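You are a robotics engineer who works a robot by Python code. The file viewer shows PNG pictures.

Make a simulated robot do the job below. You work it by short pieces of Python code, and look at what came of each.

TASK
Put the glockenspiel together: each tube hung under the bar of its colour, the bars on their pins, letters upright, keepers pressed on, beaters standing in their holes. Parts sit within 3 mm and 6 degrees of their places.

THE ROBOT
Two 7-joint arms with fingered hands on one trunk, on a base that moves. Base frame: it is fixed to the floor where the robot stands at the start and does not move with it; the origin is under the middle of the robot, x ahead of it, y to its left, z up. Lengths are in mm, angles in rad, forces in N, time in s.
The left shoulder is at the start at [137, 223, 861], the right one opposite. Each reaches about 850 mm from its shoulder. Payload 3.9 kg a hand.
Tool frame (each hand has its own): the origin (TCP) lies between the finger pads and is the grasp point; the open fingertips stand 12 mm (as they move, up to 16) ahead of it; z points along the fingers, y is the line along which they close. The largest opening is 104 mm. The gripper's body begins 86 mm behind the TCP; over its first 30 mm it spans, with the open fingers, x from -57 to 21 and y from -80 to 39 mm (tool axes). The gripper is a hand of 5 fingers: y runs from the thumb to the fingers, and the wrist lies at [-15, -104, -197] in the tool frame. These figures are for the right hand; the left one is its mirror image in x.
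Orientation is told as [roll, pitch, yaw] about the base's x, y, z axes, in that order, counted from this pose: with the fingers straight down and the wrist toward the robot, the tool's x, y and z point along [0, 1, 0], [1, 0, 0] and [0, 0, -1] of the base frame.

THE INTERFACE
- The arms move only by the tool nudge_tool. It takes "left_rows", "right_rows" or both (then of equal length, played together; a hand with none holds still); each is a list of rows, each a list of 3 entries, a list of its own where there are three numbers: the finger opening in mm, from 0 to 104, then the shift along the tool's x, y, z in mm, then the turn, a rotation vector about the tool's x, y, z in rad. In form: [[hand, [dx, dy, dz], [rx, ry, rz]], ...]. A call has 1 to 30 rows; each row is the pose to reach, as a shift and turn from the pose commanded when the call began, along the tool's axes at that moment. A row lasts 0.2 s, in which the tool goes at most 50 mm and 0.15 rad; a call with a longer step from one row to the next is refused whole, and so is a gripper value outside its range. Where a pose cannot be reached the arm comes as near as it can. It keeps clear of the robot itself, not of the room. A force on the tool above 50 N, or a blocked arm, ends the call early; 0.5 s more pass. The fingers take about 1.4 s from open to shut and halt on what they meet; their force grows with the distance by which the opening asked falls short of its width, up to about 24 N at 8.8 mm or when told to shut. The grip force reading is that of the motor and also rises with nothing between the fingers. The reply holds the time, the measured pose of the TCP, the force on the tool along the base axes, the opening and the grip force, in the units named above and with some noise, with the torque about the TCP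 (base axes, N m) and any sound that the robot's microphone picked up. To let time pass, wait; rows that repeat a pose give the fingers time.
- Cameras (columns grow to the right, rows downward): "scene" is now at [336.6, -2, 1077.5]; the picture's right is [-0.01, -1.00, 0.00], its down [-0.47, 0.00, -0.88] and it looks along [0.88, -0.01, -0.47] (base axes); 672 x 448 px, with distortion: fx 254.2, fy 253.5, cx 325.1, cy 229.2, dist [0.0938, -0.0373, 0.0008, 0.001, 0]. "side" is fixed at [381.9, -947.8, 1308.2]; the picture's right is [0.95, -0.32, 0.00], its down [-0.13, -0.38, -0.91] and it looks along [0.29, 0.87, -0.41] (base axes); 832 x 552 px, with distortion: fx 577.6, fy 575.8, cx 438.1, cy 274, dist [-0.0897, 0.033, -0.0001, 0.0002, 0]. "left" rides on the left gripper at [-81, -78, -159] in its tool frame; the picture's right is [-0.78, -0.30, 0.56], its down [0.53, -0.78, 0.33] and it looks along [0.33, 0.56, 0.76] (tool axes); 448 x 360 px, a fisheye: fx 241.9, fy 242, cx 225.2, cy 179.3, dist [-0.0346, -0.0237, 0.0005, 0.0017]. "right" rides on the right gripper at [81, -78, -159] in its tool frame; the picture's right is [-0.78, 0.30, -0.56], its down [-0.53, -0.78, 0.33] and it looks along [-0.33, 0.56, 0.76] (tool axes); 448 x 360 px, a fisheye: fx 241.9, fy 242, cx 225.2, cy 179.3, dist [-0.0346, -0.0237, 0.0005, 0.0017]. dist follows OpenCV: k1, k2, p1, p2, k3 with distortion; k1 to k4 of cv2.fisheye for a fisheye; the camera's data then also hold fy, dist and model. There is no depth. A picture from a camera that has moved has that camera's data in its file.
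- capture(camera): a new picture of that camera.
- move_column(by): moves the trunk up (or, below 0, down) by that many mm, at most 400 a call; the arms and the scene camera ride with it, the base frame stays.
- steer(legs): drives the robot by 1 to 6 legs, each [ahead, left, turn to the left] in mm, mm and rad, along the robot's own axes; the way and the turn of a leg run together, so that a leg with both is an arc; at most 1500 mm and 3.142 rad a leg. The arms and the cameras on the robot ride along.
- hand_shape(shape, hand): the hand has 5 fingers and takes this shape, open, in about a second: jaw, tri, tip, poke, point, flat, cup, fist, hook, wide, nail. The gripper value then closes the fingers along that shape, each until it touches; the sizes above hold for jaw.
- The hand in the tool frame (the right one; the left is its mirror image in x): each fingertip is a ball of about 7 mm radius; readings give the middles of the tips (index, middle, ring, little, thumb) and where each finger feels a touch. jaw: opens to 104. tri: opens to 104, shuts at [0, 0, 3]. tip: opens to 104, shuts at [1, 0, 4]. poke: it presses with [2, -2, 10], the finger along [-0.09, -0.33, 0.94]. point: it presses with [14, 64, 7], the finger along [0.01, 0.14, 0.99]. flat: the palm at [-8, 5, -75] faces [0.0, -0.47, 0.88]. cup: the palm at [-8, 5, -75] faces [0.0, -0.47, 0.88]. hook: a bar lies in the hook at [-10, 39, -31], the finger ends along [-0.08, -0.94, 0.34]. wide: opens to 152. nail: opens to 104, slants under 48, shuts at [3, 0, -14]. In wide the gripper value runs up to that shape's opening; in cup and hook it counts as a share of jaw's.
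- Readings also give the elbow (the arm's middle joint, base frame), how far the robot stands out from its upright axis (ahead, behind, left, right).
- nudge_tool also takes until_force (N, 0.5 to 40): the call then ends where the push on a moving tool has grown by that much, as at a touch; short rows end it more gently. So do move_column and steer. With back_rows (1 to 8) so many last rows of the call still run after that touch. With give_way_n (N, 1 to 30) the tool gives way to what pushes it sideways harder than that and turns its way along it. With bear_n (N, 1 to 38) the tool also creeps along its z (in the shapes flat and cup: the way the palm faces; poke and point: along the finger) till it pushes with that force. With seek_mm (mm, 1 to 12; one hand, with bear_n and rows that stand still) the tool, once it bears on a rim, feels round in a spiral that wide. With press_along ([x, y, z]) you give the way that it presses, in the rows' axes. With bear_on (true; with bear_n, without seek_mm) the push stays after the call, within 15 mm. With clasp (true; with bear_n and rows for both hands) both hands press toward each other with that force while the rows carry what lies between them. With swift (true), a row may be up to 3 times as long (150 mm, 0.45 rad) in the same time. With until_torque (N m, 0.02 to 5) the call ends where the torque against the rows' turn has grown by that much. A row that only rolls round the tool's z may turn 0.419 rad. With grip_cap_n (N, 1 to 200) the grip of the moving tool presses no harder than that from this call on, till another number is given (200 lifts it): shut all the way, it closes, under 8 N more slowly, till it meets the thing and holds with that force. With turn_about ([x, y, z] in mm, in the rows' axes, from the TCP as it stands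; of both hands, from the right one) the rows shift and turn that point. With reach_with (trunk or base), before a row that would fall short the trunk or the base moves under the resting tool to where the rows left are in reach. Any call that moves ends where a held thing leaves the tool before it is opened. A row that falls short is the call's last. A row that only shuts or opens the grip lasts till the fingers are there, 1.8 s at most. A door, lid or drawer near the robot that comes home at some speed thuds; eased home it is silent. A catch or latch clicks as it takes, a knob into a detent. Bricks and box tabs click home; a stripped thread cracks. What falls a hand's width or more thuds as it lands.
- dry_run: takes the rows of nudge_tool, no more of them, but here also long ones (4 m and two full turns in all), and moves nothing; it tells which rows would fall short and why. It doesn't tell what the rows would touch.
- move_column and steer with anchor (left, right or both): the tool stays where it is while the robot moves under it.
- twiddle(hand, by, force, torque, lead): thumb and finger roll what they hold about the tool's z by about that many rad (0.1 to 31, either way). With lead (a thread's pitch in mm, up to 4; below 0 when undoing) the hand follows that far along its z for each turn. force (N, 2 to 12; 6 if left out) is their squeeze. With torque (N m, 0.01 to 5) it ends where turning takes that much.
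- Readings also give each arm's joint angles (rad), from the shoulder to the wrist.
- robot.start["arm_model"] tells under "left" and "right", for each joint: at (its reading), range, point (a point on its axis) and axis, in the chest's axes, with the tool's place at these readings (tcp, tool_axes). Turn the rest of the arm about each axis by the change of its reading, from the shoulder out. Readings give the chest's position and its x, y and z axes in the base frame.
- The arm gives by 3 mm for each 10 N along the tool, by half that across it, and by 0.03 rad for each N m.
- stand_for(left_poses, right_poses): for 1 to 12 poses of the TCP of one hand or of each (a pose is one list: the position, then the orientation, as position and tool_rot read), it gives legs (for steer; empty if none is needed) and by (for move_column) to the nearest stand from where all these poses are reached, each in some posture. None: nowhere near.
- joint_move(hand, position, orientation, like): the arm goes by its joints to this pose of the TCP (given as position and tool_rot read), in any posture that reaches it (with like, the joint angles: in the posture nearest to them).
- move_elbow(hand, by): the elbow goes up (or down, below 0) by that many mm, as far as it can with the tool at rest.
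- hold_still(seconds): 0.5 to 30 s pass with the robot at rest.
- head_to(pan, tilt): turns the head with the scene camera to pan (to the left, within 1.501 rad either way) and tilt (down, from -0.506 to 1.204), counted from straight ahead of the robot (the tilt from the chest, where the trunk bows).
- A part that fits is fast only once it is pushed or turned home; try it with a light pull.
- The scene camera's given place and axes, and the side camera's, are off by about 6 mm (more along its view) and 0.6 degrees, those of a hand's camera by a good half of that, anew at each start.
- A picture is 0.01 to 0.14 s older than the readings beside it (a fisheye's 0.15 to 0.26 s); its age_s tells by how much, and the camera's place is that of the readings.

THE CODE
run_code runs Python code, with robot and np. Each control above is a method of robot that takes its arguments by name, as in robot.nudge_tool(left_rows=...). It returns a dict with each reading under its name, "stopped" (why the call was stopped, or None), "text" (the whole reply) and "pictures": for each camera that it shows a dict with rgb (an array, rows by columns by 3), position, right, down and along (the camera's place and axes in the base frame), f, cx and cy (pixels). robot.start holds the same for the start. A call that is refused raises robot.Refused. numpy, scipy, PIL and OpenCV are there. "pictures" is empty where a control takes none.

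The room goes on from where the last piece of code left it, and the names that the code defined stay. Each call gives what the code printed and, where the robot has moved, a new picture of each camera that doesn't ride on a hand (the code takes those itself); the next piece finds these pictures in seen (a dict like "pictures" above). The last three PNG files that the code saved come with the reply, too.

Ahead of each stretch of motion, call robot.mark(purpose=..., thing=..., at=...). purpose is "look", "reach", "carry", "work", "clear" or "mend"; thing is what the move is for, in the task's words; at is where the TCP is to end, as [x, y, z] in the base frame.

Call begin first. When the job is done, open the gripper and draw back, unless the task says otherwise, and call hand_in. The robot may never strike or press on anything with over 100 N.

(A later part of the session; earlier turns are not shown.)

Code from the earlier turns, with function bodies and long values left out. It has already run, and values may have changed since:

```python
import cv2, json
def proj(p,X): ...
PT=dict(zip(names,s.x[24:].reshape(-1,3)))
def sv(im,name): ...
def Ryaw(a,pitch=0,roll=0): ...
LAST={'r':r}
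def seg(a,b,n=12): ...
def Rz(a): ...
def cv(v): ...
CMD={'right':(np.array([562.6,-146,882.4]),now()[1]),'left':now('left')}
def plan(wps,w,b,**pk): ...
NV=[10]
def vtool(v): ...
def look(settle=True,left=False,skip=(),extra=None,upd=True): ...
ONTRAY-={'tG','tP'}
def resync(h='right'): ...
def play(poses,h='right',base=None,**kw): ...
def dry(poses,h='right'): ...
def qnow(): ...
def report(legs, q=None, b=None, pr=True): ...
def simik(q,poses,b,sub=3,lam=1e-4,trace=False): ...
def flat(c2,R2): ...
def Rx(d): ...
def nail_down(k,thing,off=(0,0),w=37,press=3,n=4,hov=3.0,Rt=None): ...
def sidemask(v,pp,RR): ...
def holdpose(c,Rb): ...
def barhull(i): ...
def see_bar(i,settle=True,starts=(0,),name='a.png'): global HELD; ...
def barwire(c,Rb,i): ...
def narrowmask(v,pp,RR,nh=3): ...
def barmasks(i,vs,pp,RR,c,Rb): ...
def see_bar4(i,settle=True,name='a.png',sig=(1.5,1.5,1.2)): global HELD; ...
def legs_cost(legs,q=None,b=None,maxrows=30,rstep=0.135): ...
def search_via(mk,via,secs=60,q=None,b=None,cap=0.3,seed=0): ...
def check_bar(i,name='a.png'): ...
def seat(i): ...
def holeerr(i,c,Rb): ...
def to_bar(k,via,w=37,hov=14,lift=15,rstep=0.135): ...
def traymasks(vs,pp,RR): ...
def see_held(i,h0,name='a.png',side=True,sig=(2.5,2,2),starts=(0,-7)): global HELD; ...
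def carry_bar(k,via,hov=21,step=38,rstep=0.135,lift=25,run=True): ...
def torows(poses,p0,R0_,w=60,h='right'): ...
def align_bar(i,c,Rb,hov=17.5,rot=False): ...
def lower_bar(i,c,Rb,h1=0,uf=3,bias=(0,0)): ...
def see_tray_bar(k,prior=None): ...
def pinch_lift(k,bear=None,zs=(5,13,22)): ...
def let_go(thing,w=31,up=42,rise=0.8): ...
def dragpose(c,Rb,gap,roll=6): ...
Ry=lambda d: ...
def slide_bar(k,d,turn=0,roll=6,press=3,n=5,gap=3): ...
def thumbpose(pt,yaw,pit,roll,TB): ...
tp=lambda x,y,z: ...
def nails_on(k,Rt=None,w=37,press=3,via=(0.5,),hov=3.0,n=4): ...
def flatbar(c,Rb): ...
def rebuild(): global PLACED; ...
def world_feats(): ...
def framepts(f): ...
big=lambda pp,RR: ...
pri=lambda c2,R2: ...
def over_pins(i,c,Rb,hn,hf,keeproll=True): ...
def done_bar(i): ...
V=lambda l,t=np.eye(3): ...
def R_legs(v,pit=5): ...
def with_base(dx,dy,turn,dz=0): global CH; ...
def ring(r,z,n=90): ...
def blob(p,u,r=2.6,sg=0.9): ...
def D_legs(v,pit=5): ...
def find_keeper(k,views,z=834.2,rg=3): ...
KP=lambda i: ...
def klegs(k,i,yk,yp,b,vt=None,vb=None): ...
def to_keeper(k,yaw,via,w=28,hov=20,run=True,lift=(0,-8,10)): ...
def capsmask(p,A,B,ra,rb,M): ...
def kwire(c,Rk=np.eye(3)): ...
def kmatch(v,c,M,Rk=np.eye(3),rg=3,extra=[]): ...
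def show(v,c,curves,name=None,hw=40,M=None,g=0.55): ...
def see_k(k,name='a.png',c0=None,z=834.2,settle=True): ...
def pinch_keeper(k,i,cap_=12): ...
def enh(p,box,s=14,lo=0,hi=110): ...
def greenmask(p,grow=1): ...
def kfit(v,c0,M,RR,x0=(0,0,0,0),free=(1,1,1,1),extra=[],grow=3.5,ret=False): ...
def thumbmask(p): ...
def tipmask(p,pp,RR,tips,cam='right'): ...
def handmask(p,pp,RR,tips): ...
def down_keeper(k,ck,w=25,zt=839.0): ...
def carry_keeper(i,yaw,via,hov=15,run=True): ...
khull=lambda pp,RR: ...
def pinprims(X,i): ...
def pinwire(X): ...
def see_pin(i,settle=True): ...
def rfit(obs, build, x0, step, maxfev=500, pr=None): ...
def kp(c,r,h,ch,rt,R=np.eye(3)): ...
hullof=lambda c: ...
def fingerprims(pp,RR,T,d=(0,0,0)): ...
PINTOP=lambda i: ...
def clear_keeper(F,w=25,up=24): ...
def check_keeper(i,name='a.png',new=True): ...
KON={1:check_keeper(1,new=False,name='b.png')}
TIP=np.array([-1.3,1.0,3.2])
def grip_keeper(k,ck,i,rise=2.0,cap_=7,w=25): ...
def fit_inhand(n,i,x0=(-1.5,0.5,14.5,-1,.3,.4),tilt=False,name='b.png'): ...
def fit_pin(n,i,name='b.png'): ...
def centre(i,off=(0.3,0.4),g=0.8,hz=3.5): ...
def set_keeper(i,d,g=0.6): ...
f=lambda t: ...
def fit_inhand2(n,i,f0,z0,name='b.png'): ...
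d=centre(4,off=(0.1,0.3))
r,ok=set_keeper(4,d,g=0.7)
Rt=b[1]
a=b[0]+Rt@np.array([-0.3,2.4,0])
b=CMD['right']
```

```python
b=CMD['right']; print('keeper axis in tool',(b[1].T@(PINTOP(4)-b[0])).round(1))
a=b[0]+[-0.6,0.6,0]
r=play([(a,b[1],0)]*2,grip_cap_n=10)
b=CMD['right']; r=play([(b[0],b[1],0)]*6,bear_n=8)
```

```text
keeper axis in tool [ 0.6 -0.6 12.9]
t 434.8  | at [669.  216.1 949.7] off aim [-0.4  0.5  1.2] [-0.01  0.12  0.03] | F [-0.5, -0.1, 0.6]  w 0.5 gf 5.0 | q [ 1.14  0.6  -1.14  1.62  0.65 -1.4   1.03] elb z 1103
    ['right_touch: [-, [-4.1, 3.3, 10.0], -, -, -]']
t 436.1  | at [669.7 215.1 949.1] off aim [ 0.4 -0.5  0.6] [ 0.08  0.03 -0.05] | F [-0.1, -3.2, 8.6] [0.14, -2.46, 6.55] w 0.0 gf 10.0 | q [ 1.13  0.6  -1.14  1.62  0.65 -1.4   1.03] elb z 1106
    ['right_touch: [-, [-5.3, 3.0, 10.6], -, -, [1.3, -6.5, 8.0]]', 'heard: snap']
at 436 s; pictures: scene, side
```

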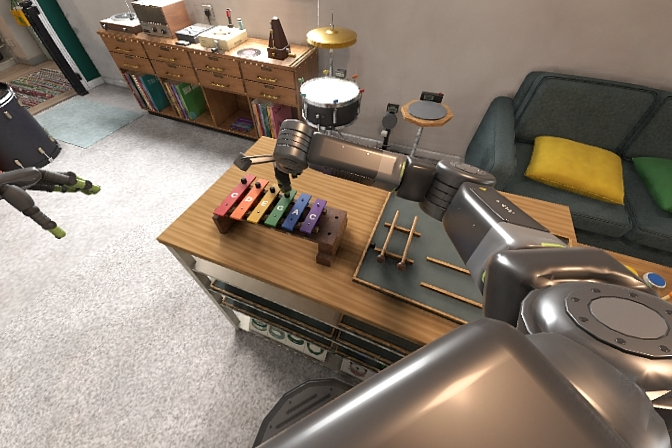

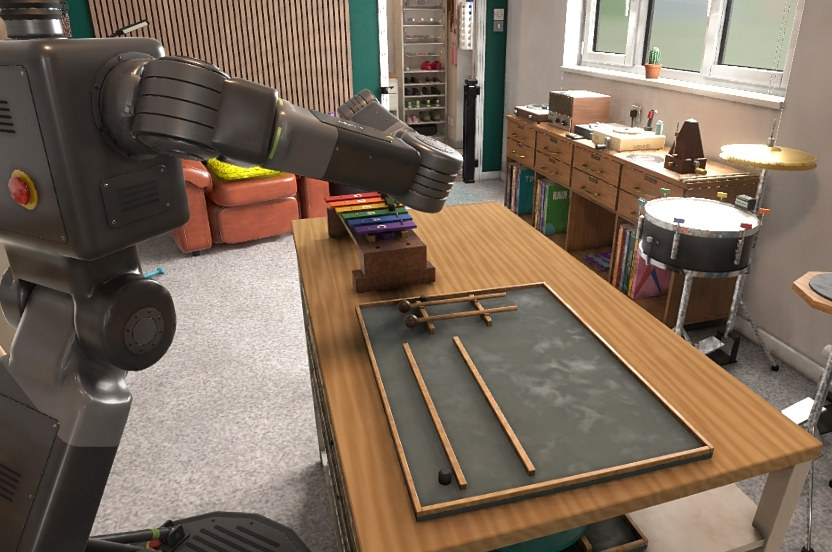

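```python
r=clear_keeper(6.0,w=20,up=18)
KON[4]=check_keeper(4)
ob=find_keeper('k6',['r103','r104'])
# top-down rectified views of the corner at rail-top height
def rect(v,c,z,hw=45,S=6):
    cam,p=cv(v); xs=np.arange(-hw*S,hw*S)/S; X,Y=np.meshgrid(xs,xs); P=np.stack([c[0]-Y,c[1]-X,np.full_like(X,z)],-1).reshape(-1,3); u=proj(p,P).reshape(len(xs),len(xs),2).astype(np.float32)
    im=cv2.remap(np.ascontiguousarray(p['rgb']),u[...,0],u[...,1],cv2.INTER_CUBIC)
    for t in range(-40,41,10):
        k=int((hw+t)*S); 
        for t2 in range(-40,41,10): cv2.circle(im,(k,int((hw+t2)*S)),1,(0,255,255),-1)
        cv2.putText(im,'%d'%(c[1]-t),(k-16,12),0,0.4,(255,0,0),1); cv2.putText(im,'%d'%(c[0]-t),(0,k+4),0,0.4,(255,0,0),1)
    return im
sv(np.hstack([rect(v,[550,-480],836.8) for v in('r103','r104')]),'b.png')
```

```text
t 437.4  | at [667.5 215.2 967.8] off aim [-2.3  0.1 -4.4] [-0.06  0.13  0.08] | F [0.1, 0.8, 0.6]  w 20.2 gf 0.2 | q [ 1.16  0.6  -1.12  1.64  0.67 -1.44  1.02] elb z 1109
r107 right 15 feats, med 0.23 px shift [ 1.  -0.7 -0.2] [ 0.04 -0.08  0.06]
tool seen [668.31 215.45 967.35] minus cmd [ 0.85  0.22 -0.44] [ 0.09  0.05 -0.01]
l107 left 20 feats, med 0.18 px shift [ 0.5 -1.3 -0.1] [-0.01 -0.05  0.02]
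l107 [-0.35  0.14] 0.086
  k6 r103 [0.19 0.09] 0.104 [ 548.5 -478.1  834.2]
  k6 r104 [-0.04  0.12] 0.108 [ 548.5 -477.8  834.2]
  k6 tri [ 549.2 -475.   839.2] was [ 548.6 -477.9  834.2]
at 438 s; pictures: scene, side, a.png, b.png
```

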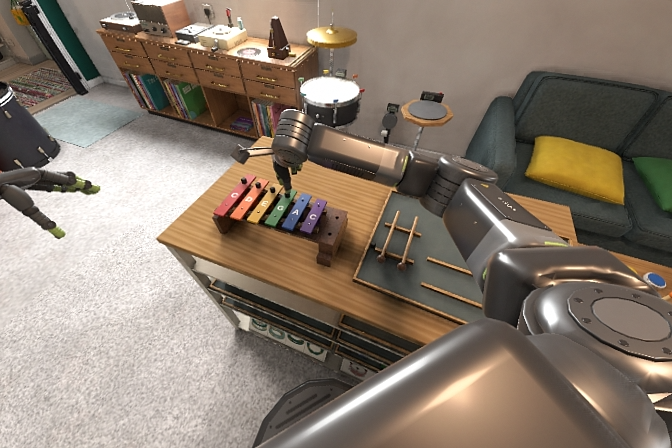

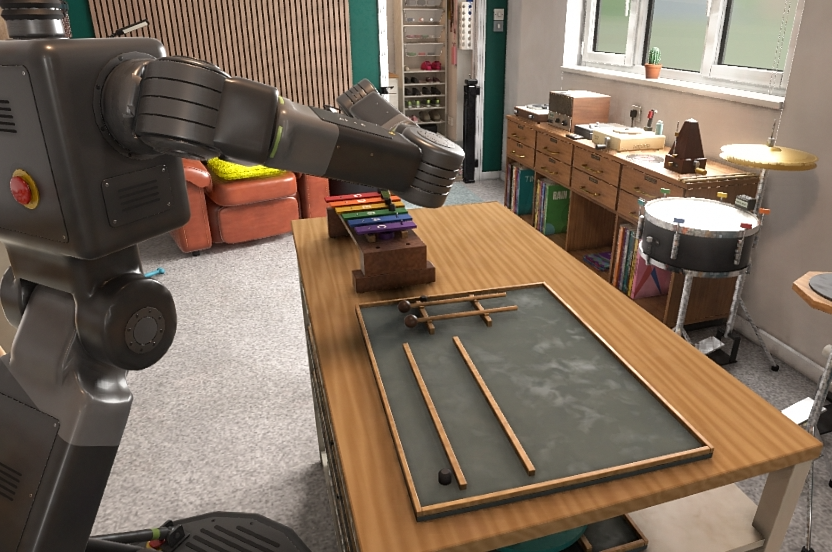

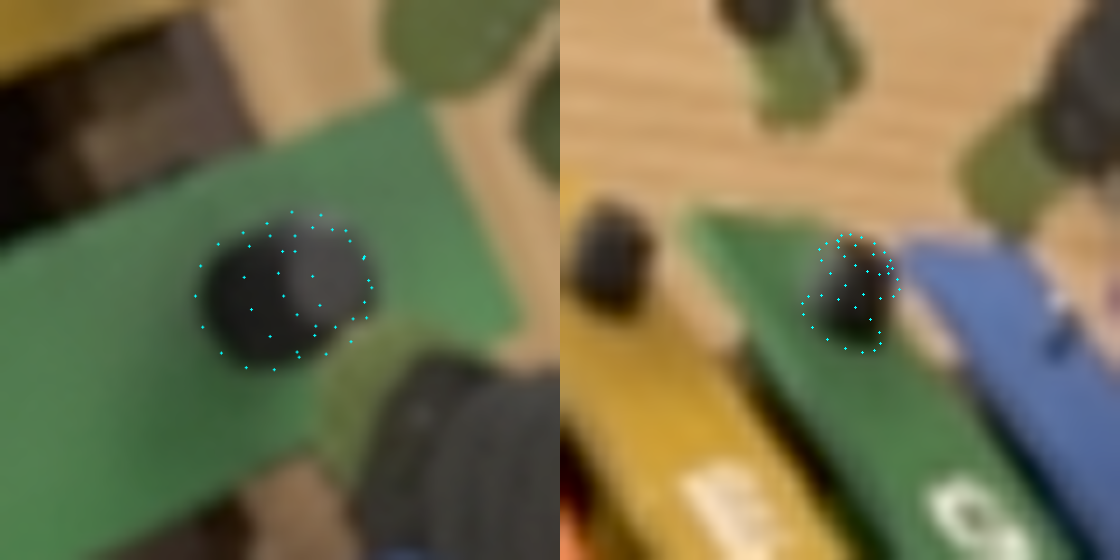

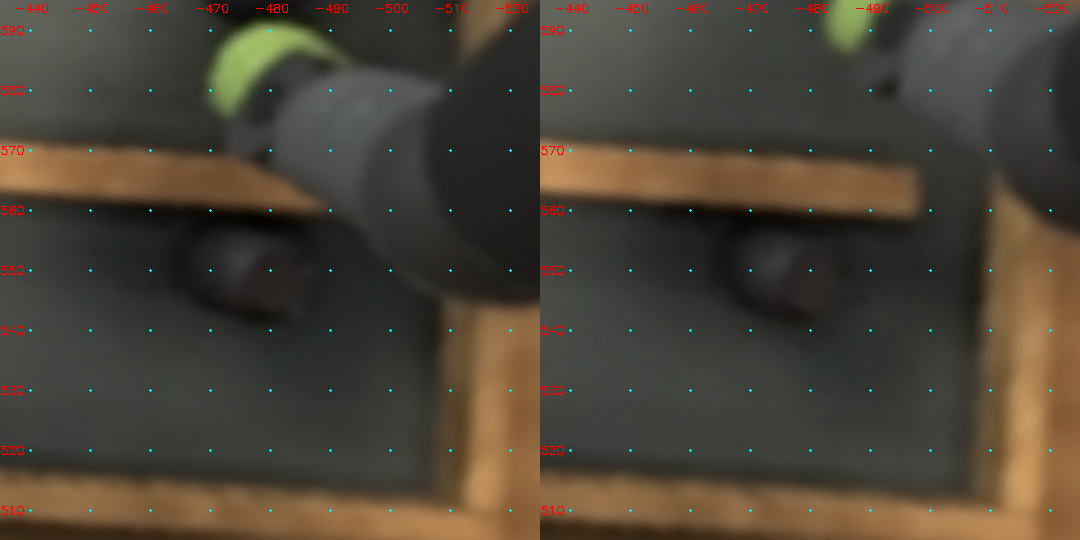

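```python
CH=(np.array(r['chest position']),np.array(r['chest axes']).T); b=CMD['right']; PT['k6']=np.array([548.5,-477.9,834.2])
print(robot.start['arm_model']['right'] if 0 else [j['range'] for j in robot.start['arm_model']['right']['joints']] if 'joints' in robot.start['arm_model']['right'] else robot.start['arm_model']['right'].keys())
for yk in(-100,-105,-110,72,80):
    yp=40; f=lambda t:yp+(yk-yp)*t
    L=klegs('k6',5,yk,yp,b,vt=[(735,30,980,f(.25)),(765,-230,945,f(.55)),(670,-440,915,f(.85))],vb=[(670,-440,915,f(.85)),(765,-230,950,f(.55)),(735,0,985,f(.25))])
    print(yk,yp); report(L)
```

```text
dict_keys(['at', 'range', 'point', 'axis', 'slides', 'tcp', 'tool_axes'])
-100 40
  k6 to    rows 24 err 0.1 margin 0.02 (j7) maxstep 0.13 elbow z 1111..1340 end 1312 q [ 0.78  2.07 -1.83  2.23  1.01 -1.22  2.99]
  down     rows  1 err 0.0 margin 0.02 (j7) maxstep 0.00 elbow z 1287..1287 end 1287 q [ 0.94  2.03 -1.98  2.19  0.96 -1.25  2.99]
  carry    rows 24 err 0.0 margin 0.04 (j7) maxstep 0.14 elbow z 1132..1308 end 1132 q [ 1.21  0.77 -1.28  1.78  0.75 -1.34  1.12]
  set      rows  1 err 0.0 margin 0.65 (j6) maxstep 0.00 elbow z 1135..1135 end 1135 q [ 1.23  0.77 -1.28  1.78  0.76 -1.35  1.11]
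-105 40
  k6 to    rows 24 err 0.0 margin 0.02 (j7) maxstep 0.15 elbow z 1111..1339 end 1302 q [ 0.89  2.07 -1.87  2.2   1.07 -1.28  2.99]
  down     rows  1 err 0.0 margin 0.02 (j7) maxstep 0.00 elbow z 1277..1277 end 1277 q [ 1.05  2.04 -2.02  2.16  1.02 -1.31  2.99]
  carry    rows 25 err 0.0 margin 0.04 (j7) maxstep 0.13 elbow z 1145..1294 end 1145 q [ 1.27  0.78 -1.36  1.78  0.77 -1.31  1.15]
  set      rows  1 err 0.0 margin 0.69 (j6) maxstep 0.00 elbow z 1148..1148 end 1148 q [ 1.29  0.78 -1.36  1.78  0.78 -1.32  1.15]
-110 40
  k6 to    rows 24 err 0.0 margin 0.02 (j7) maxstep 0.27 elbow z 1111..1337 end 1288 q [ 1.01  2.08 -1.93  2.18  1.12 -1.35  2.99]
  down     rows  1 err 0.0 margin 0.02 (j7) maxstep 0.00 elbow z 1263..1263 end 1263 q [ 1.17  2.06 -2.07  2.14  1.07 -1.38  2.99]
  carry    rows 25 err 0.0 margin 0.04 (j7) maxstep 0.13 elbow z 1160..1278 end 1160 q [ 1.34  0.79 -1.46  1.78  0.8  -1.27  1.19]
  set      rows  1 err 0.0 margin 0.73 (j6) maxstep 0.00 elbow z 1163..1163 end 1163 q [ 1.36  0.79 -1.45  1.78  0.81 -1.28  1.19]
72 40
  k6 to    rows 23 err 0.0 margin 0.02 (j2) maxstep 0.31 elbow z 1111..1280 end 1235 q [ 1.47  2.53 -2.14  1.74  2.39 -0.91 -1.79]
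  down     rows  1 err 0.0 margin 0.05 (j2) maxstep 0.00 elbow z 1222..1222 end 1222 q [ 1.52  2.52 -2.19  1.7   2.37 -0.89 -1.81]
  carry    rows 22 err 0.0 margin 0.03 (j2) maxstep 0.33 elbow z 1084..1283 end 1084 q [ 1.01  0.7  -1.    1.78  0.64 -1.45  0.98]
  set      rows  1 err 0.0 margin 0.54 (j6) maxstep 0.00 elbow z 1087..1087 end 1087 q [ 1.02  0.7  -1.    1.78  0.65 -1.47  0.97]
80 40
  k6 to    rows 23 err 0.0 margin 0.08 (j2) maxstep 0.31 elbow z 1111..1277 end 1244 q [ 1.43  2.47 -2.14  1.7   2.44 -0.96 -1.92]
  down     rows  1 err 0.0 margin 0.12 (j2) maxstep 0.00 elbow z 1231..1231 end 1231 q [ 1.48  2.45 -2.2   1.66  2.43 -0.94 -1.94]
  carry    rows 22 err 0.0 margin 0.09 (j2) maxstep 0.33 elbow z 1085..1279 end 1085 q [ 1.02  0.7  -1.    1.78  0.64 -1.45  0.98]
  set      rows  1 err 0.0 margin 0.54 (j6) maxstep 0.00 elbow z 1087..1087 end 1087 q [ 1.03  0.7  -1.    1.78  0.65 -1.47  0.98]
at 438 s; pictures: none, as the robot has not moved
```

```python
print(np.round(robot.start['arm_model']['right']['range'],2))
CH0=CH; b0=CMD['right']; B0=np.array([153.2,-87.0,0])
def turned(t):
    Rb=Rz(t); return (B0+Rb@(CH0[0]-B0),Rb@CH0[1]),(B0+Rb@(b0[0]+[0,0,20]-B0),Rb@b0[1])
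for t in(-0.15,-0.3,-0.45):
    CH,b=turned(t); yk=-108; yp=30; y0=40+np.degrees(t); f=lambda s:y0+(yk-y0)*s
    L=klegs('k6',5,yk,yp,b,vt=[(765,-30,980,f(.25)),(765,-230,945,f(.55)),(670,-440,915,f(.85))],vb=[(670,-440,915,f(.85)),(765,-230,950,f(.55)),(735,0,985,f(.2))])
    print(t,b[0].round(0),'left hand',(B0+Rz(t)@(np.array([392,545,1021.])-B0)).round(0)); report(L,b=b)
CH=CH0
```

```text
[[-1.15  2.97]
 [-0.4   2.57]
 [-2.57  2.57]
 [ 0.03  2.51]
 [-2.86  2.86]
 [-2.01  2.01]
 [-3.    3.  ]]
-0.15 [708. 135. 987.] left hand [ 484.  502. 1021.]
  k6 to    rows 23 err 0.3 margin 0.02 (j7) maxstep 0.16 elbow z 1119..1307 end 1276 q [ 0.78  1.89 -1.61  2.15  1.15 -1.41  2.99]
  down     rows  1 err 0.1 margin 0.02 (j7) maxstep 0.00 elbow z 1252..1252 end 1252 q [ 1.    1.85 -1.83  2.11  1.1  -1.43  2.99]
  carry    rows 24 err 0.0 margin 0.04 (j7) maxstep 0.14 elbow z 1151..1265 end 1151 q [ 1.35  0.53 -1.45  1.62  0.76 -1.36  1.27]
  set      rows  1 err 0.0 margin 0.63 (j6) maxstep 0.00 elbow z 1155..1155 end 1155 q [ 1.36  0.53 -1.45  1.62  0.77 -1.37  1.27]
-0.3 [735.  50. 987.] left hand [ 568.  446. 1021.]
  k6 to    rows 22 err 0.0 margin 0.05 (j6) maxstep 0.16 elbow z 1107..1259 end 1249 q [ 0.38  1.72 -1.07  2.09  1.17 -1.53  2.95]
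  down     rows  1 err 0.0 margin 0.03 (j7) maxstep 0.00 elbow z 1234..1234 end 1234 q [ 0.36  1.67 -1.09  2.06  1.13 -1.51  2.97]
  carry    rows 24 err 0.0 margin 0.03 (j6) maxstep 0.17 elbow z 1099..1259 end 1099 q [ 1.19  0.29 -1.2   1.46  0.6  -1.43  1.03]
  set      rows  1 err 0.0 margin 0.57 (j6) maxstep 0.00 elbow z 1103..1103 end 1103 q [ 1.2   0.29 -1.19  1.47  0.61 -1.44  1.03]
-0.45 [749. -39. 987.] left hand [ 643.  378. 1021.]
  k6 to    rows 21 err 0.1 margin 0.01 (j6) maxstep 0.16 elbow z 1095..1187 end 1181 q [ 0.57  1.48 -1.06  2.01  1.07 -1.78  2.84]
  down     rows  1 err 0.0 margin 0.16 (j7) maxstep 0.00 elbow z 1171..1171 end 1171 q [ 0.55  1.45 -1.08  1.97  1.04 -1.75  2.84]
  carry    rows 25 err 0.0 margin 0.01 (j6) maxstep 0.16 elbow z 1119..1187 end 1127 q [ 1.3   0.11 -1.35  1.3   0.7  -1.31  1.02]
  set      rows  1 err 0.0 margin 0.52 (j2) maxstep 0.00 elbow z 1130..1130 end 1130 q [ 1.31  0.11 -1.34  1.3   0.71 -1.32  1.02]
at 438 s; pictures: none, as the robot has not moved
```

```python
b=CMD['right']; c6=PT['k6']
def k6legs(yk,px,py,vt,yp=40):
    Rg=Ryaw(yk)@Rx(px)@Ry(py); Rp=Ryaw(yp)@Rx(px)@Ry(py); t=PINTOP(5)
    return [('to',[(b[0]+[0,-8,12],b[1])]+V(vt)+[(c6+[0,0,50],Rg),(c6+[0,0,25],Rg)]),('down',[(c6+[0,0,7],Rg)]),('carry',[(c6+[0,0,45],Rg)]+V(vt[::-1])+[(t+[0,-20,45],Rp),(t+[0,0,35],Rp),(t+[0,0,25],Rp)]),('set',[(t+[0,0,3],Rp),(t+[0,0,28],Rp)])]
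for px,py in((0,0),(8,0),(-8,0),(0,8),(0,-8)):
    yk=-104; f=lambda t:40+(yk-40)*t
    print(px,py); report(k6legs(yk,px,py,[(735,10,985,f(.25)),(765,-230,945,f(.55)),(670,-440,915,f(.85))])[:2])
```

```text
0 0
  to       rows 24 err 0.0 margin 0.02 (j7) maxstep 0.13 elbow z 1111..1338 end 1304 q [ 0.86  2.07 -1.86  2.21  1.06 -1.26  2.99]
  down     rows  1 err 0.0 margin 0.02 (j7) maxstep 0.00 elbow z 1281..1281 end 1281 q [ 1.01  2.04 -2.    2.17  1.01 -1.3   2.99]
8 0
  to       rows 24 err 0.0 margin 0.07 (j7) maxstep 0.12 elbow z 1111..1351 end 1335 q [ 0.71  2.14 -1.81  2.2   1.1  -1.    2.94]
  down     rows  1 err 0.0 margin 0.02 (j7) maxstep 0.00 elbow z 1322..1322 end 1322 q [ 0.72  2.08 -1.85  2.17  1.06 -0.97  2.98]
-8 0
  to       rows 24 err 1.0 margin 0.02 (j7) maxstep 0.35 elbow z 1111..1323 end 1255 q [ 1.2   2.02 -2.07  2.2   0.99 -1.58  2.99]
  down     rows  1 err 0.0 margin 0.02 (j7) maxstep 0.00 elbow z 1236..1236 end 1236 q [ 1.33  2.01 -2.21  2.16  0.95 -1.59  2.99]
0 8
  to       rows 24 err 0.0 margin 0.02 (j7) maxstep 0.40 elbow z 1111..1335 end 1250 q [ 1.34  2.21 -2.17  2.28  0.8  -1.49  2.99]
  down     rows  1 err 0.0 margin 0.02 (j7) maxstep 0.00 elbow z 1231..1231 end 1231 q [ 1.43  2.2  -2.27  2.25  0.76 -1.49  2.99]
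0 -8
  to       rows 24 err 0.0 margin 0.17 (j7) maxstep 0.12 elbow z 1111..1334 end 1318 q [ 0.63  2.03 -1.68  2.12  1.26 -1.19  2.83]
  down     rows  1 err 0.0 margin 0.14 (j7) maxstep 0.00 elbow z 1305..1305 end 1305 q [ 0.63  1.97 -1.71  2.09  1.24 -1.16  2.86]
at 438 s; pictures: none, as the robot has not moved
```

```python
def k6to(yk,yo,off=1.5,hov=16):
    Rg=Ryaw(yk); a=c6+[-off,0.1*off,1.7+hov]-Rg@TIP; f=lambda t:40+(yo-40)*t
    return [(b[0]+[0,-8,12],b[1])]+V([(735,10,985,f(.22)),(765,-230,945,f(.5)),(670,-435,920,f(.8)),(a[0]+22,a[1]+4,a[2]+38,yo)])+[(a+[0,0,14],Ryaw(yk-2)),(a,Rg)],a,Rg
for yk,yo in((-107,-107),(-107,-114),(-107,-119),(-104,-114)):
    wps,a,Rg=k6to(yk,yo); print(yk,yo); report([('to',wps),('down',[(a-[0,0,13],Rg)]),('up',[(a+[0,0,25],Rg)])]); ps=plan(wps,20,b,blend=22,rstep=0.135); print(len(ps),dry(ps)); Q=simik(qnow(),ps,b,trace=True); print(Q[-7:].round(2)[:,6])
```

```text
-107 -107
  to       rows 25 err 0.0 margin 0.02 (j7) maxstep 0.20 elbow z 1111..1331 end 1291 q [ 0.97  2.07 -1.93  2.19  1.08 -1.32  2.99]
  down     rows  1 err 0.0 margin 0.02 (j7) maxstep 0.00 elbow z 1274..1274 end 1274 q [ 1.08  2.05 -2.02  2.16  1.05 -1.34  2.99]
  up       rows  1 err 0.0 margin 0.09 (j7) maxstep 0.00 elbow z 1292..1292 end 1292 q [ 1.07  2.15 -1.9   2.23  1.1  -1.42  2.91]
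24 every row is in reach
[2.52 2.64 2.75 2.85 2.95 2.99 2.99]
-107 -114
  to       rows 26 err 0.0 margin 0.02 (j7) maxstep 0.22 elbow z 1111..1329 end 1291 q [ 0.97  2.07 -1.93  2.19  1.08 -1.32  2.99]
  down     rows  1 err 0.0 margin 0.02 (j7) maxstep 0.00 elbow z 1274..1274 end 1274 q [ 1.08  2.05 -2.02  2.16  1.05 -1.34  2.99]
  up       rows  1 err 0.0 margin 0.09 (j7) maxstep 0.00 elbow z 1292..1292 end 1292 q [ 1.07  2.15 -1.9   2.23  1.1  -1.42  2.91]
25 every row is in reach
[2.6  2.71 2.81 2.91 2.99 2.99 2.99]
-107 -119
  to       rows 27 err 0.1 margin 0.02 (j7) maxstep 0.18 elbow z 1111..1326 end 1291 q [ 0.97  2.07 -1.93  2.19  1.08 -1.32  2.99]
  down     rows  1 err 0.0 margin 0.02 (j7) maxstep 0.00 elbow z 1274..1274 end 1274 q [ 1.08  2.05 -2.02  2.16  1.05 -1.34  2.99]
  up       rows  1 err 0.0 margin 0.09 (j7) maxstep 0.00 elbow z 1292..1292 end 1292 q [ 1.07  2.15 -1.9   2.23  1.1  -1.42  2.91]
26 every row is in reach
[2.71 2.81 2.9  2.98 2.99 2.99 2.99]
-104 -114
  to       rows 26 err 0.1 margin 0.02 (j7) maxstep 0.16 elbow z 1111..1329 end 1298 q [ 0.9   2.06 -1.9   2.2   1.05 -1.28  2.99]
  down     rows  1 err 0.0 margin 0.02 (j7) maxstep 0.00 elbow z 1282..1282 end 1282 q [ 1.01  2.04 -1.99  2.18  1.01 -1.3   2.99]
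  up       rows  1 err 0.0 margin 0.10 (j7) maxstep 0.00 elbow z 1302..1302 end 1302 q [ 1.    2.15 -1.88  2.25  1.07 -1.37  2.9 ]
25 every row is in reach
[2.62 2.73 2.84 2.93 2.99 2.99 2.99]
at 438 s; pictures: scene, side
```

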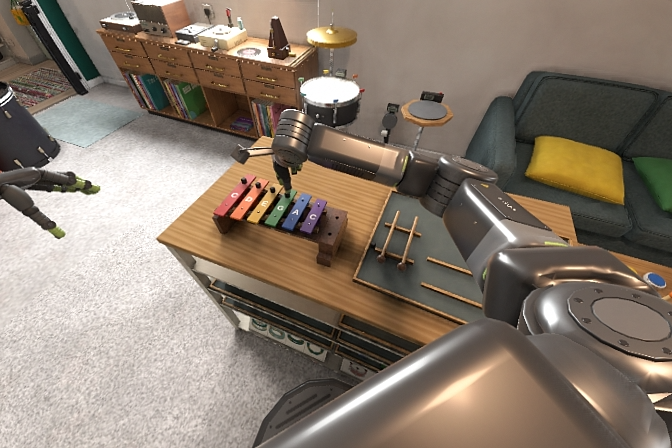

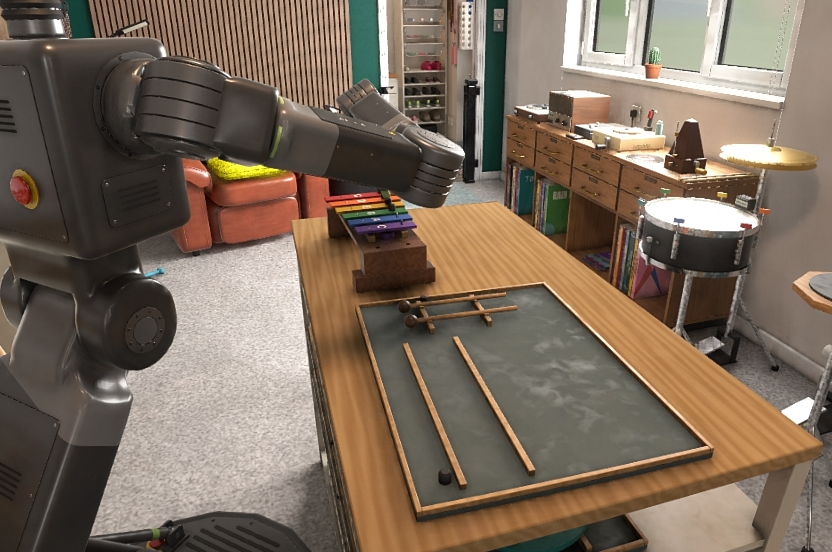

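```python
wps,a,Rg=k6to(-107,-101,hov=17); ps=plan(wps,20,b,blend=25,rstep=0.135); d=dry(ps); print(len(ps),d); report([('to',wps)]); assert d.startswith('every')
robot.mark(purpose='reach',thing='keeper',at=(a-[0,0,14]).round(1).tolist()); r=play(ps)
ck=see_k('k6'); v=LAST['v']; sv(np.hstack([rect(v,[550,-480],836.8),cv2.resize(show(v,ck,[seg([562.8,-440,836.8],[559,-497,836.8])],hw=50),(540,540))]),'b.png'); print(LAST['r']['right_fingertips'])
```

```text
24 every row is in reach
  to       rows 25 err 0.0 margin 0.02 (j7) maxstep 0.18 elbow z 1111..1335 end 1292 q [ 0.97  2.07 -1.92  2.19  1.08 -1.32  2.99]
t 444.0  | at [ 546.5 -476.8  854.8] off aim [-2.1  0.4 -1.3] [ 0.02 -0.11  0.21] | F [0.2, -0.7, 0.1]  w 20.7 gf 0.1 | q [ 0.94  2.06 -1.92  2.2   1.07 -1.3   3.01] elb z 1297
r108 no features
tool seen [ 546.39 -476.34  854.79] minus cmd [-2.15  0.84 -1.31] [ 0.04 -0.1   0.2 ]
keeper [ 552.4 -483.5  834.2] cost 0.119 in tool [ 7.77  5.16 20.59]
[[7.6, 16.7, 3.8], [-9.4, 17.2, 3.5], [-23.8, -6.4, -55.2], [-35.5, -8.5, -61.9], [-0.6, -17.5, 2.2]]
at 445 s; pictures: scene, side, a.png, b.png
```

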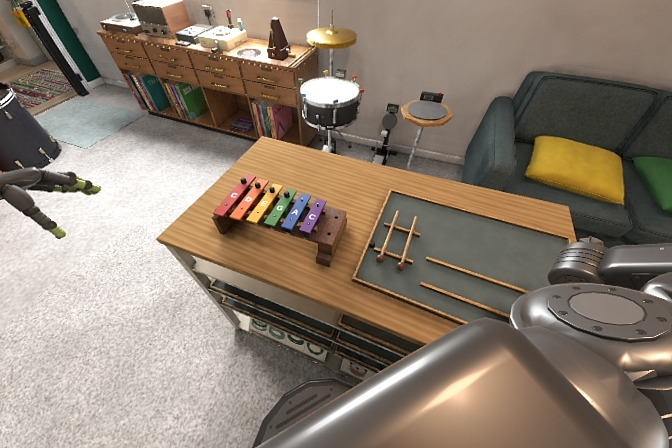

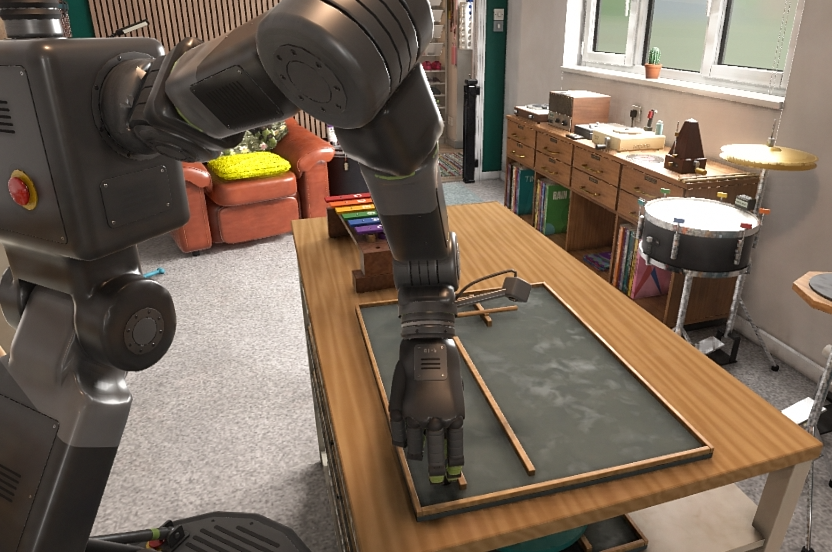

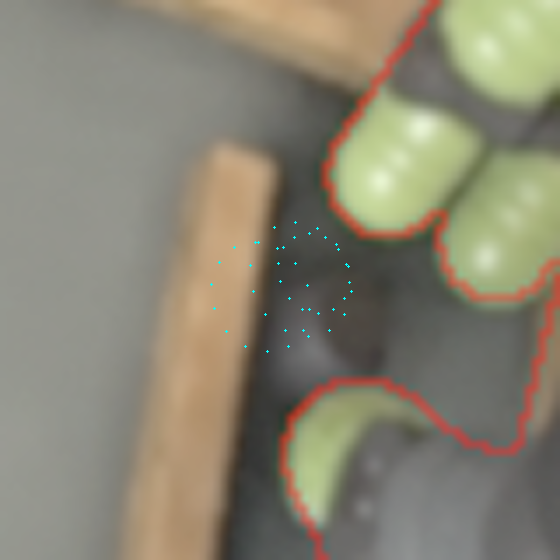

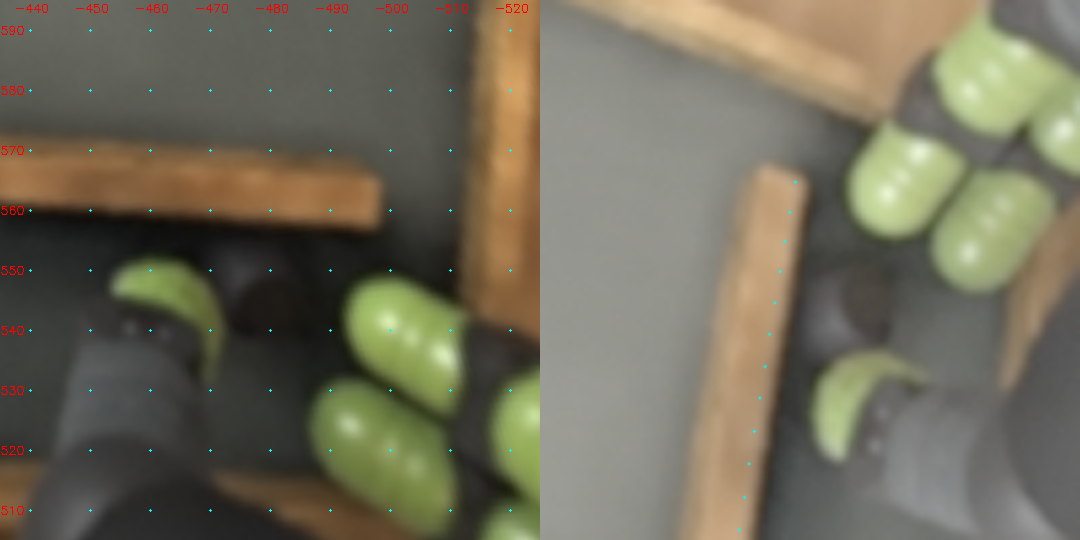

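```python
v='r108'; cam,p=cv(v); pp,RR=vtool(v); print(TIP)
ims=[]
for c in([546.4,-477.9,834.2],[547.2,-477.3,834.2]):
    c=np.array(c); u=proj(p,c)[0]; S=14; hw=20; x0,y0=int(u[0])-hw,int(u[1])-hw
    im=cv2.resize(p['rgb'][y0:y0+2*hw,x0:x0+2*hw].astype(np.float32),None,fx=S,fy=S,interpolation=cv2.INTER_CUBIC); g=im[200:330,220:340]; lo=np.percentile(g,1); im=np.clip((im-lo)/(45)*255,0,255).astype(np.uint8).copy(); raw=im.copy()
    for cu in kwire(c):
        for q in proj(p,cu): cv2.circle(im,(int((q[0]-x0+.5)*S),int((q[1]-y0+.5)*S)),2,(255,0,0),-1)
    ims.append(im)
sv(np.hstack(ims+[raw]),'a.png')
```

```text
[-1.3  1.   3.2]
at 445 s; pictures: a.png
```

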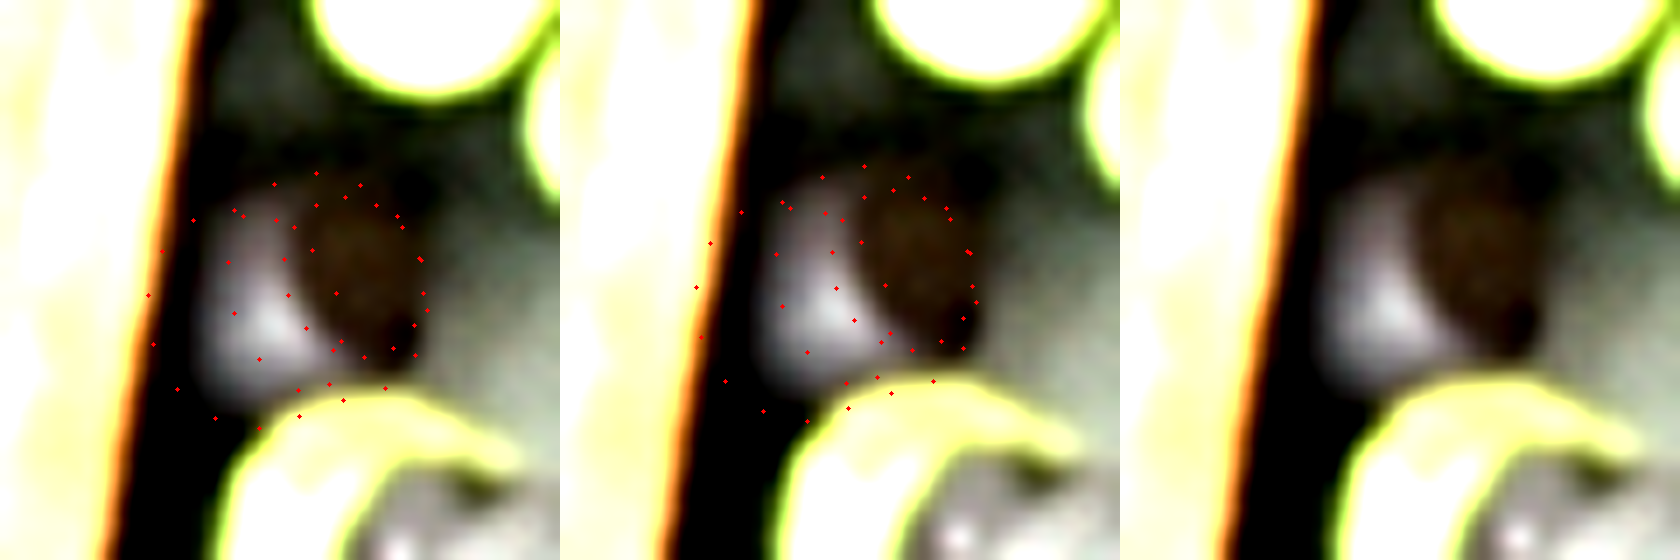

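```python
ck=np.array([546.0,-478.0,834.2]); b=CMD['right']; a=b[0]+[-0.3,-0.3,0]; a[2]=842.0; H=b[0][2]-a[2]
r=play([(a+[0,0,H*t],b[1],20) for t in(0.72,0.35,0.12,0)],until_force=2)
v=look(skip=('k6',)); pp,RR=vtool(v); print('keeper in tool',(RR.T@(ck-pp)).round(1))
sv(np.hstack([rect(v,[550,-480],836.8),cv2.resize(show(v,ck,[seg([560.8,-440,836.8],[557,-497,836.8])]+kwire(ck),hw=30,g=0.7),(540,540))]),'b.png'); print(LAST['r']['right_fingertips'],LAST['r'].get('right_touch'))
```

```text
t 445.8  | at [ 547.2 -476.2  843. ] off aim [1.1 0.4 1. ] [-0.12 -0.07 -0.11] | F [0.8, -0.2, -0.1]  w 20.7 gf 0.2 | q [ 1.05  2.04 -2.02  2.17  1.04 -1.32  3.01] elb z 1282
r109 no features
tool seen [ 547.6  -475.19  842.4 ] minus cmd [1.51 1.45 0.4 ] [-0.09 -0.04 -0.11]
keeper in tool [-0.7  3.2  8.2]
[[7.6, 16.7, 3.8], [-9.4, 17.2, 3.5], [-23.8, -6.4, -55.2], [-35.5, -8.5, -61.9], [-0.6, -17.5, 2.2]] None
at 446 s; pictures: scene, side, b.png
```

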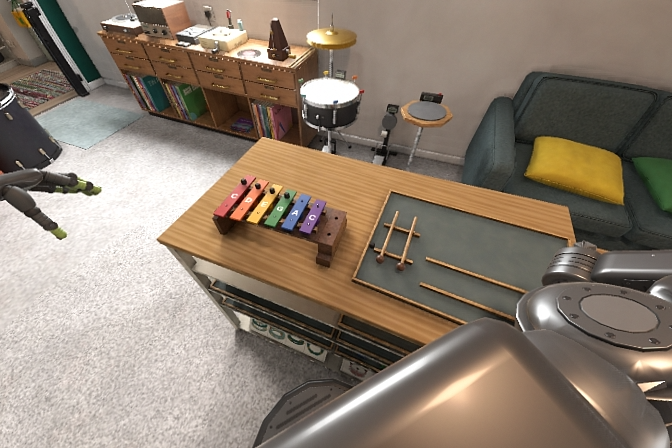

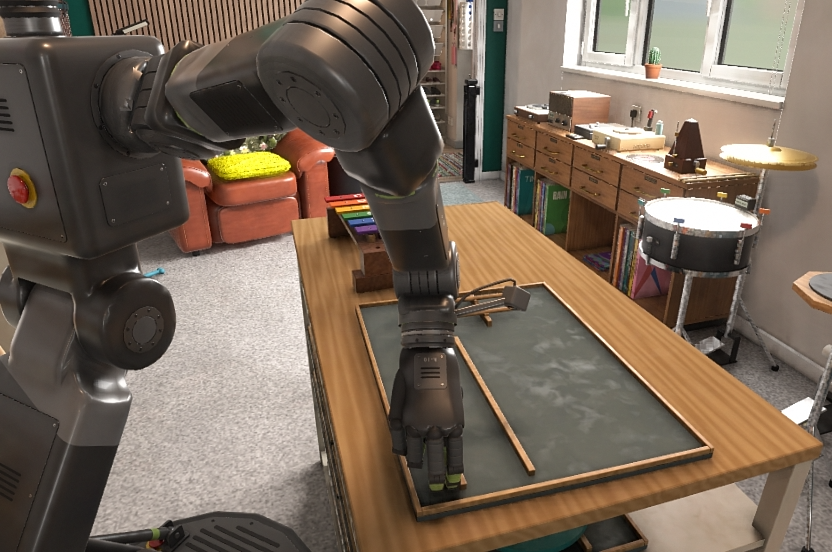

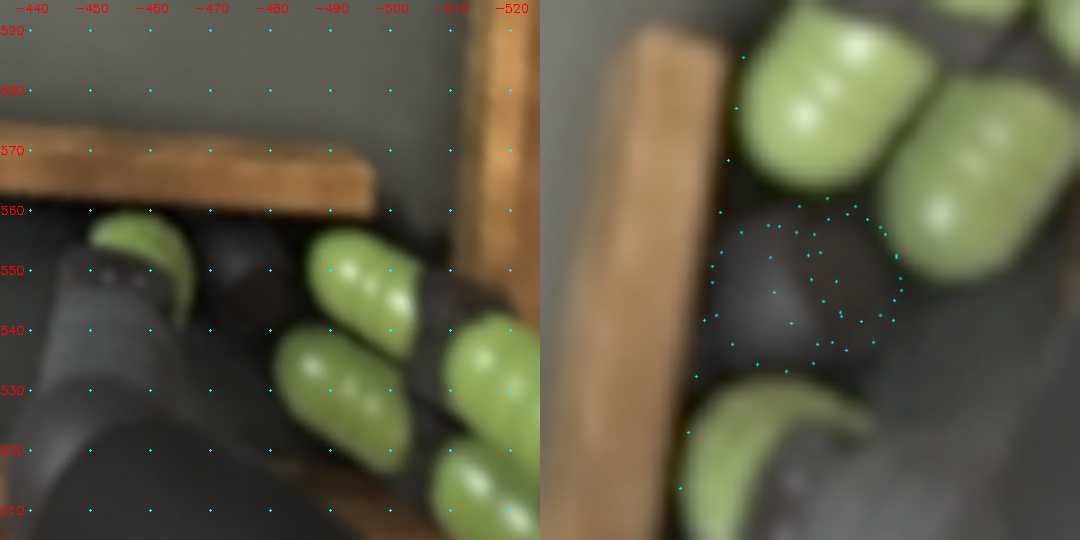

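```python
b=CMD['right']
r=play([(b[0]+[0.3,0,0],b[1],0)]*3,grip_cap_n=7); print(r['right_fingertips'])
t=r.get('right_touch'); assert t and all(t[j] is not None for j in(0,1,4)),'not three contacts'
ONTRAY.discard('k6'); robot.mark(purpose='carry',thing='keeper',at=(PINTOP(5)+[0,0,4]).round(1).tolist()); b=CMD['right']
r=play([(b[0]+[-0.1*z,0,z],b[1],0) for z in(6,18,34)]); assert r.get('right_touch'),'lost'
HK=np.array([-1,0.7,15.0])
v=look(extra=khull); pp,RR=vtool(v); kb=pp+RR@HK
sv(np.hstack([show(v,kb,kwire(kb-RR[:,2]*6.75,RR@np.diag([1,-1,-1.])),hw=30,g=0.8),show(v,kb,[],hw=30,g=0.8)]),'a.png')
f=lambda t:40+(-107-40)*t; via=[(670,-435,922,f(.8)),(765,-230,950,f(.5)),(735,-10,988,f(.2))]
carry_keeper(5,40,via,hov=12,run=False)
```

```text
t 447.9  | at [ 547.3 -476.6  843.3] off aim [-0.6 -1.4  0.9] [ 0.01 -0.01 -0.  ] | F [-0.4, -0.1, -0.3] [0.21, -0.25, 0.38] w 8.3 gf 5.5 | q [ 1.05  2.05 -2.01  2.17  1.04 -1.32  3.01] elb z 1281
    ['right_touch: [[6.7, 6.5, 4.7], [-3.8, 4.0, 5.0], -, -, [1.1, -6.7, 2.9]]']
[[8.8, 10.9, 4.0], [-9.6, 7.5, 2.9], [-24.6, -6.0, -60.2], [-36.3, -7.2, -67.1], [-0.1, -12.2, 3.3]]
t 449.0  | at [ 543.3 -476.5  877.3] off aim [-1.2 -1.4  0.9] [0.11 0.05 0.11] | F [-0.4, 0.4, -0.2]  w 5.7 gf 7.0 | q [ 1.02  2.15 -1.91  2.24  1.08 -1.38  2.94] elb z 1300
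    ['right_touch: [[5.2, 7.0, 4.5], [-5.5, 5.1, 3.2], -, -, [0.7, -4.7, 3.7]]']
r110 no features
tool seen [ 544.15 -475.97  877.13] minus cmd [-0.35 -0.78  0.73] [0.1  0.01 0.09]
  carry    rows 24 err 0.0 margin 0.09 (j7) maxstep 0.12 elbow z 1141..1300 end 1141 q [ 1.26  0.77 -1.31  1.78  0.77 -1.35  1.13]
23 every row is in reach
at 450 s; pictures: scene, side, a.png
```

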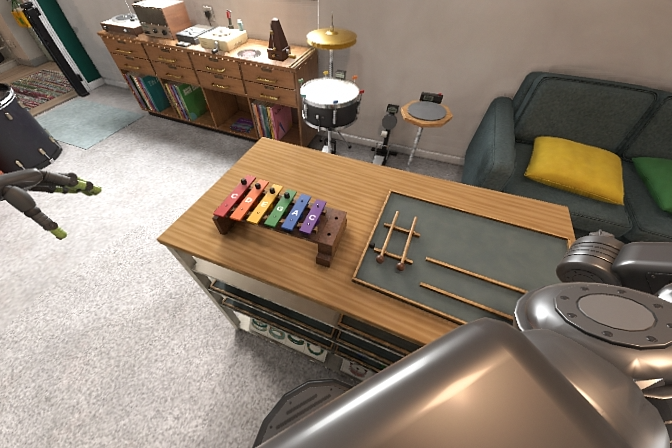

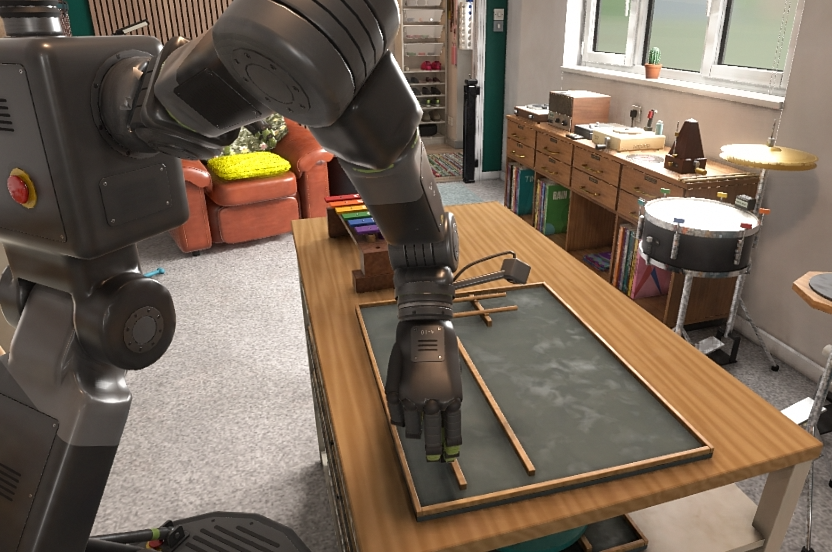

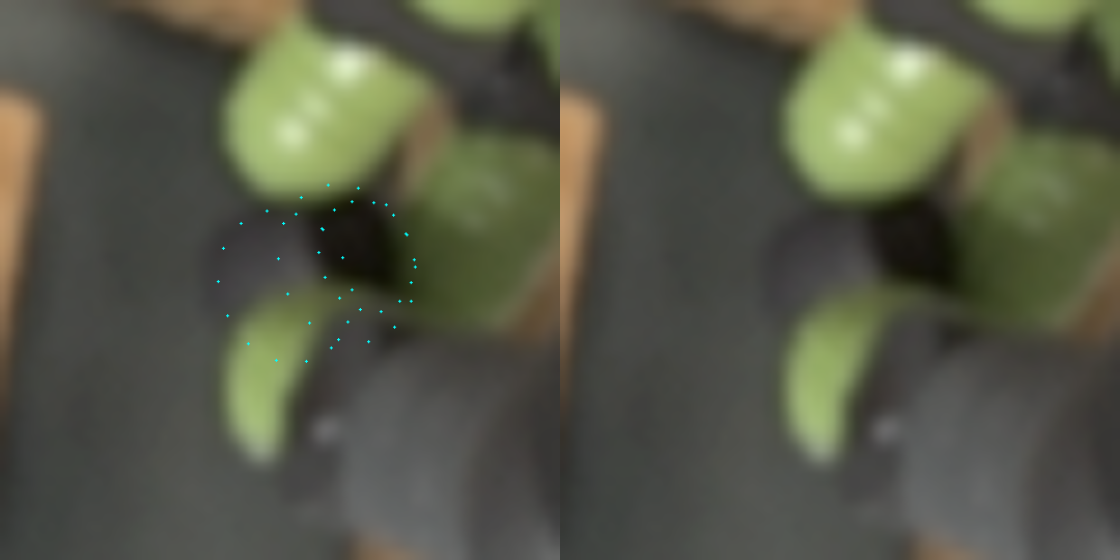

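```python
HK=np.array([0.7,1.2,15.3])
r=carry_keeper(5,40,via,hov=12)
d=see_pin(5); kb=fit_inhand2(NV[0],5,(0,1.0),15.3); x=fit_inhand(NV[0],5,x0=(0.7,1.2,15.3,-0.5,1,.4),name='c.png'); print(LAST['r']['right_fingertips'],LAST['r']['right_touch'])
```

```text
carry    rows 24 err 0.0 margin 0.09 (j7) maxstep 0.12 elbow z 1142..1300 end 1142 q [ 1.26  0.78 -1.31  1.79  0.77 -1.35  1.13]
23 every row is in reach
t 455.1  | at [669.1 164.6 964.7] off aim [ 2.1 -2.1  1.8] [-0.23  0.31 -0.03] | F [0.2, 0.6, -0.5]  w 4.5 gf 7.1 | q [ 1.24  0.78 -1.28  1.8   0.77 -1.36  1.12] elb z 1140
    ['right_touch: [[6.3, 7.3, 3.5], [-4.0, 3.8, 5.2], -, -, [2.3, -5.6, 4.2]]']
r111 right 20 feats, med 0.25 px shift [ 0.6 -0.5  0.8] [ 0.02 -0.08  0.04]
tool seen [669.36 164.83 964.78] minus cmd [ 2.43 -1.85  1.92] [-0.16  0.38 -0.03]
l111 left 23 feats, med 0.14 px shift [ 0.3 -0.8  0.1] [ 0.01 -0.01  0.02]
keeper bottom minus pin top [ 2.33 -1.89 13.91]
111 keeper bottom in tool [ 0.58  0.69 17.26] fingers [-0.52  0.45 -0.74] tilt [0.7 4.4] rest [ 0.1   0.31  0.29  0.04 -0.96] minus pin [ 2.01 -2.32 11.95]
111 keeper bottom in tool [ 0.78  0.53 16.2 ] fingers off [-1.59  0.94  0.21] [] minus pin [ 1.76 -2.27 13.02]
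[[9.2, 10.6, 4.3], [-8.2, 6.2, 3.6], [-26.2, -4.9, -64.4], [-37.2, -6.1, -70.0], [0.4, -10.4, 2.5]] [[6.8, 7.1, 4.5], [-4.6, 3.7, 5.3], None, None, [2.0, -6.4, 3.5]]
at 456 s; pictures: scene, side, a.png, b.png, c.png
```

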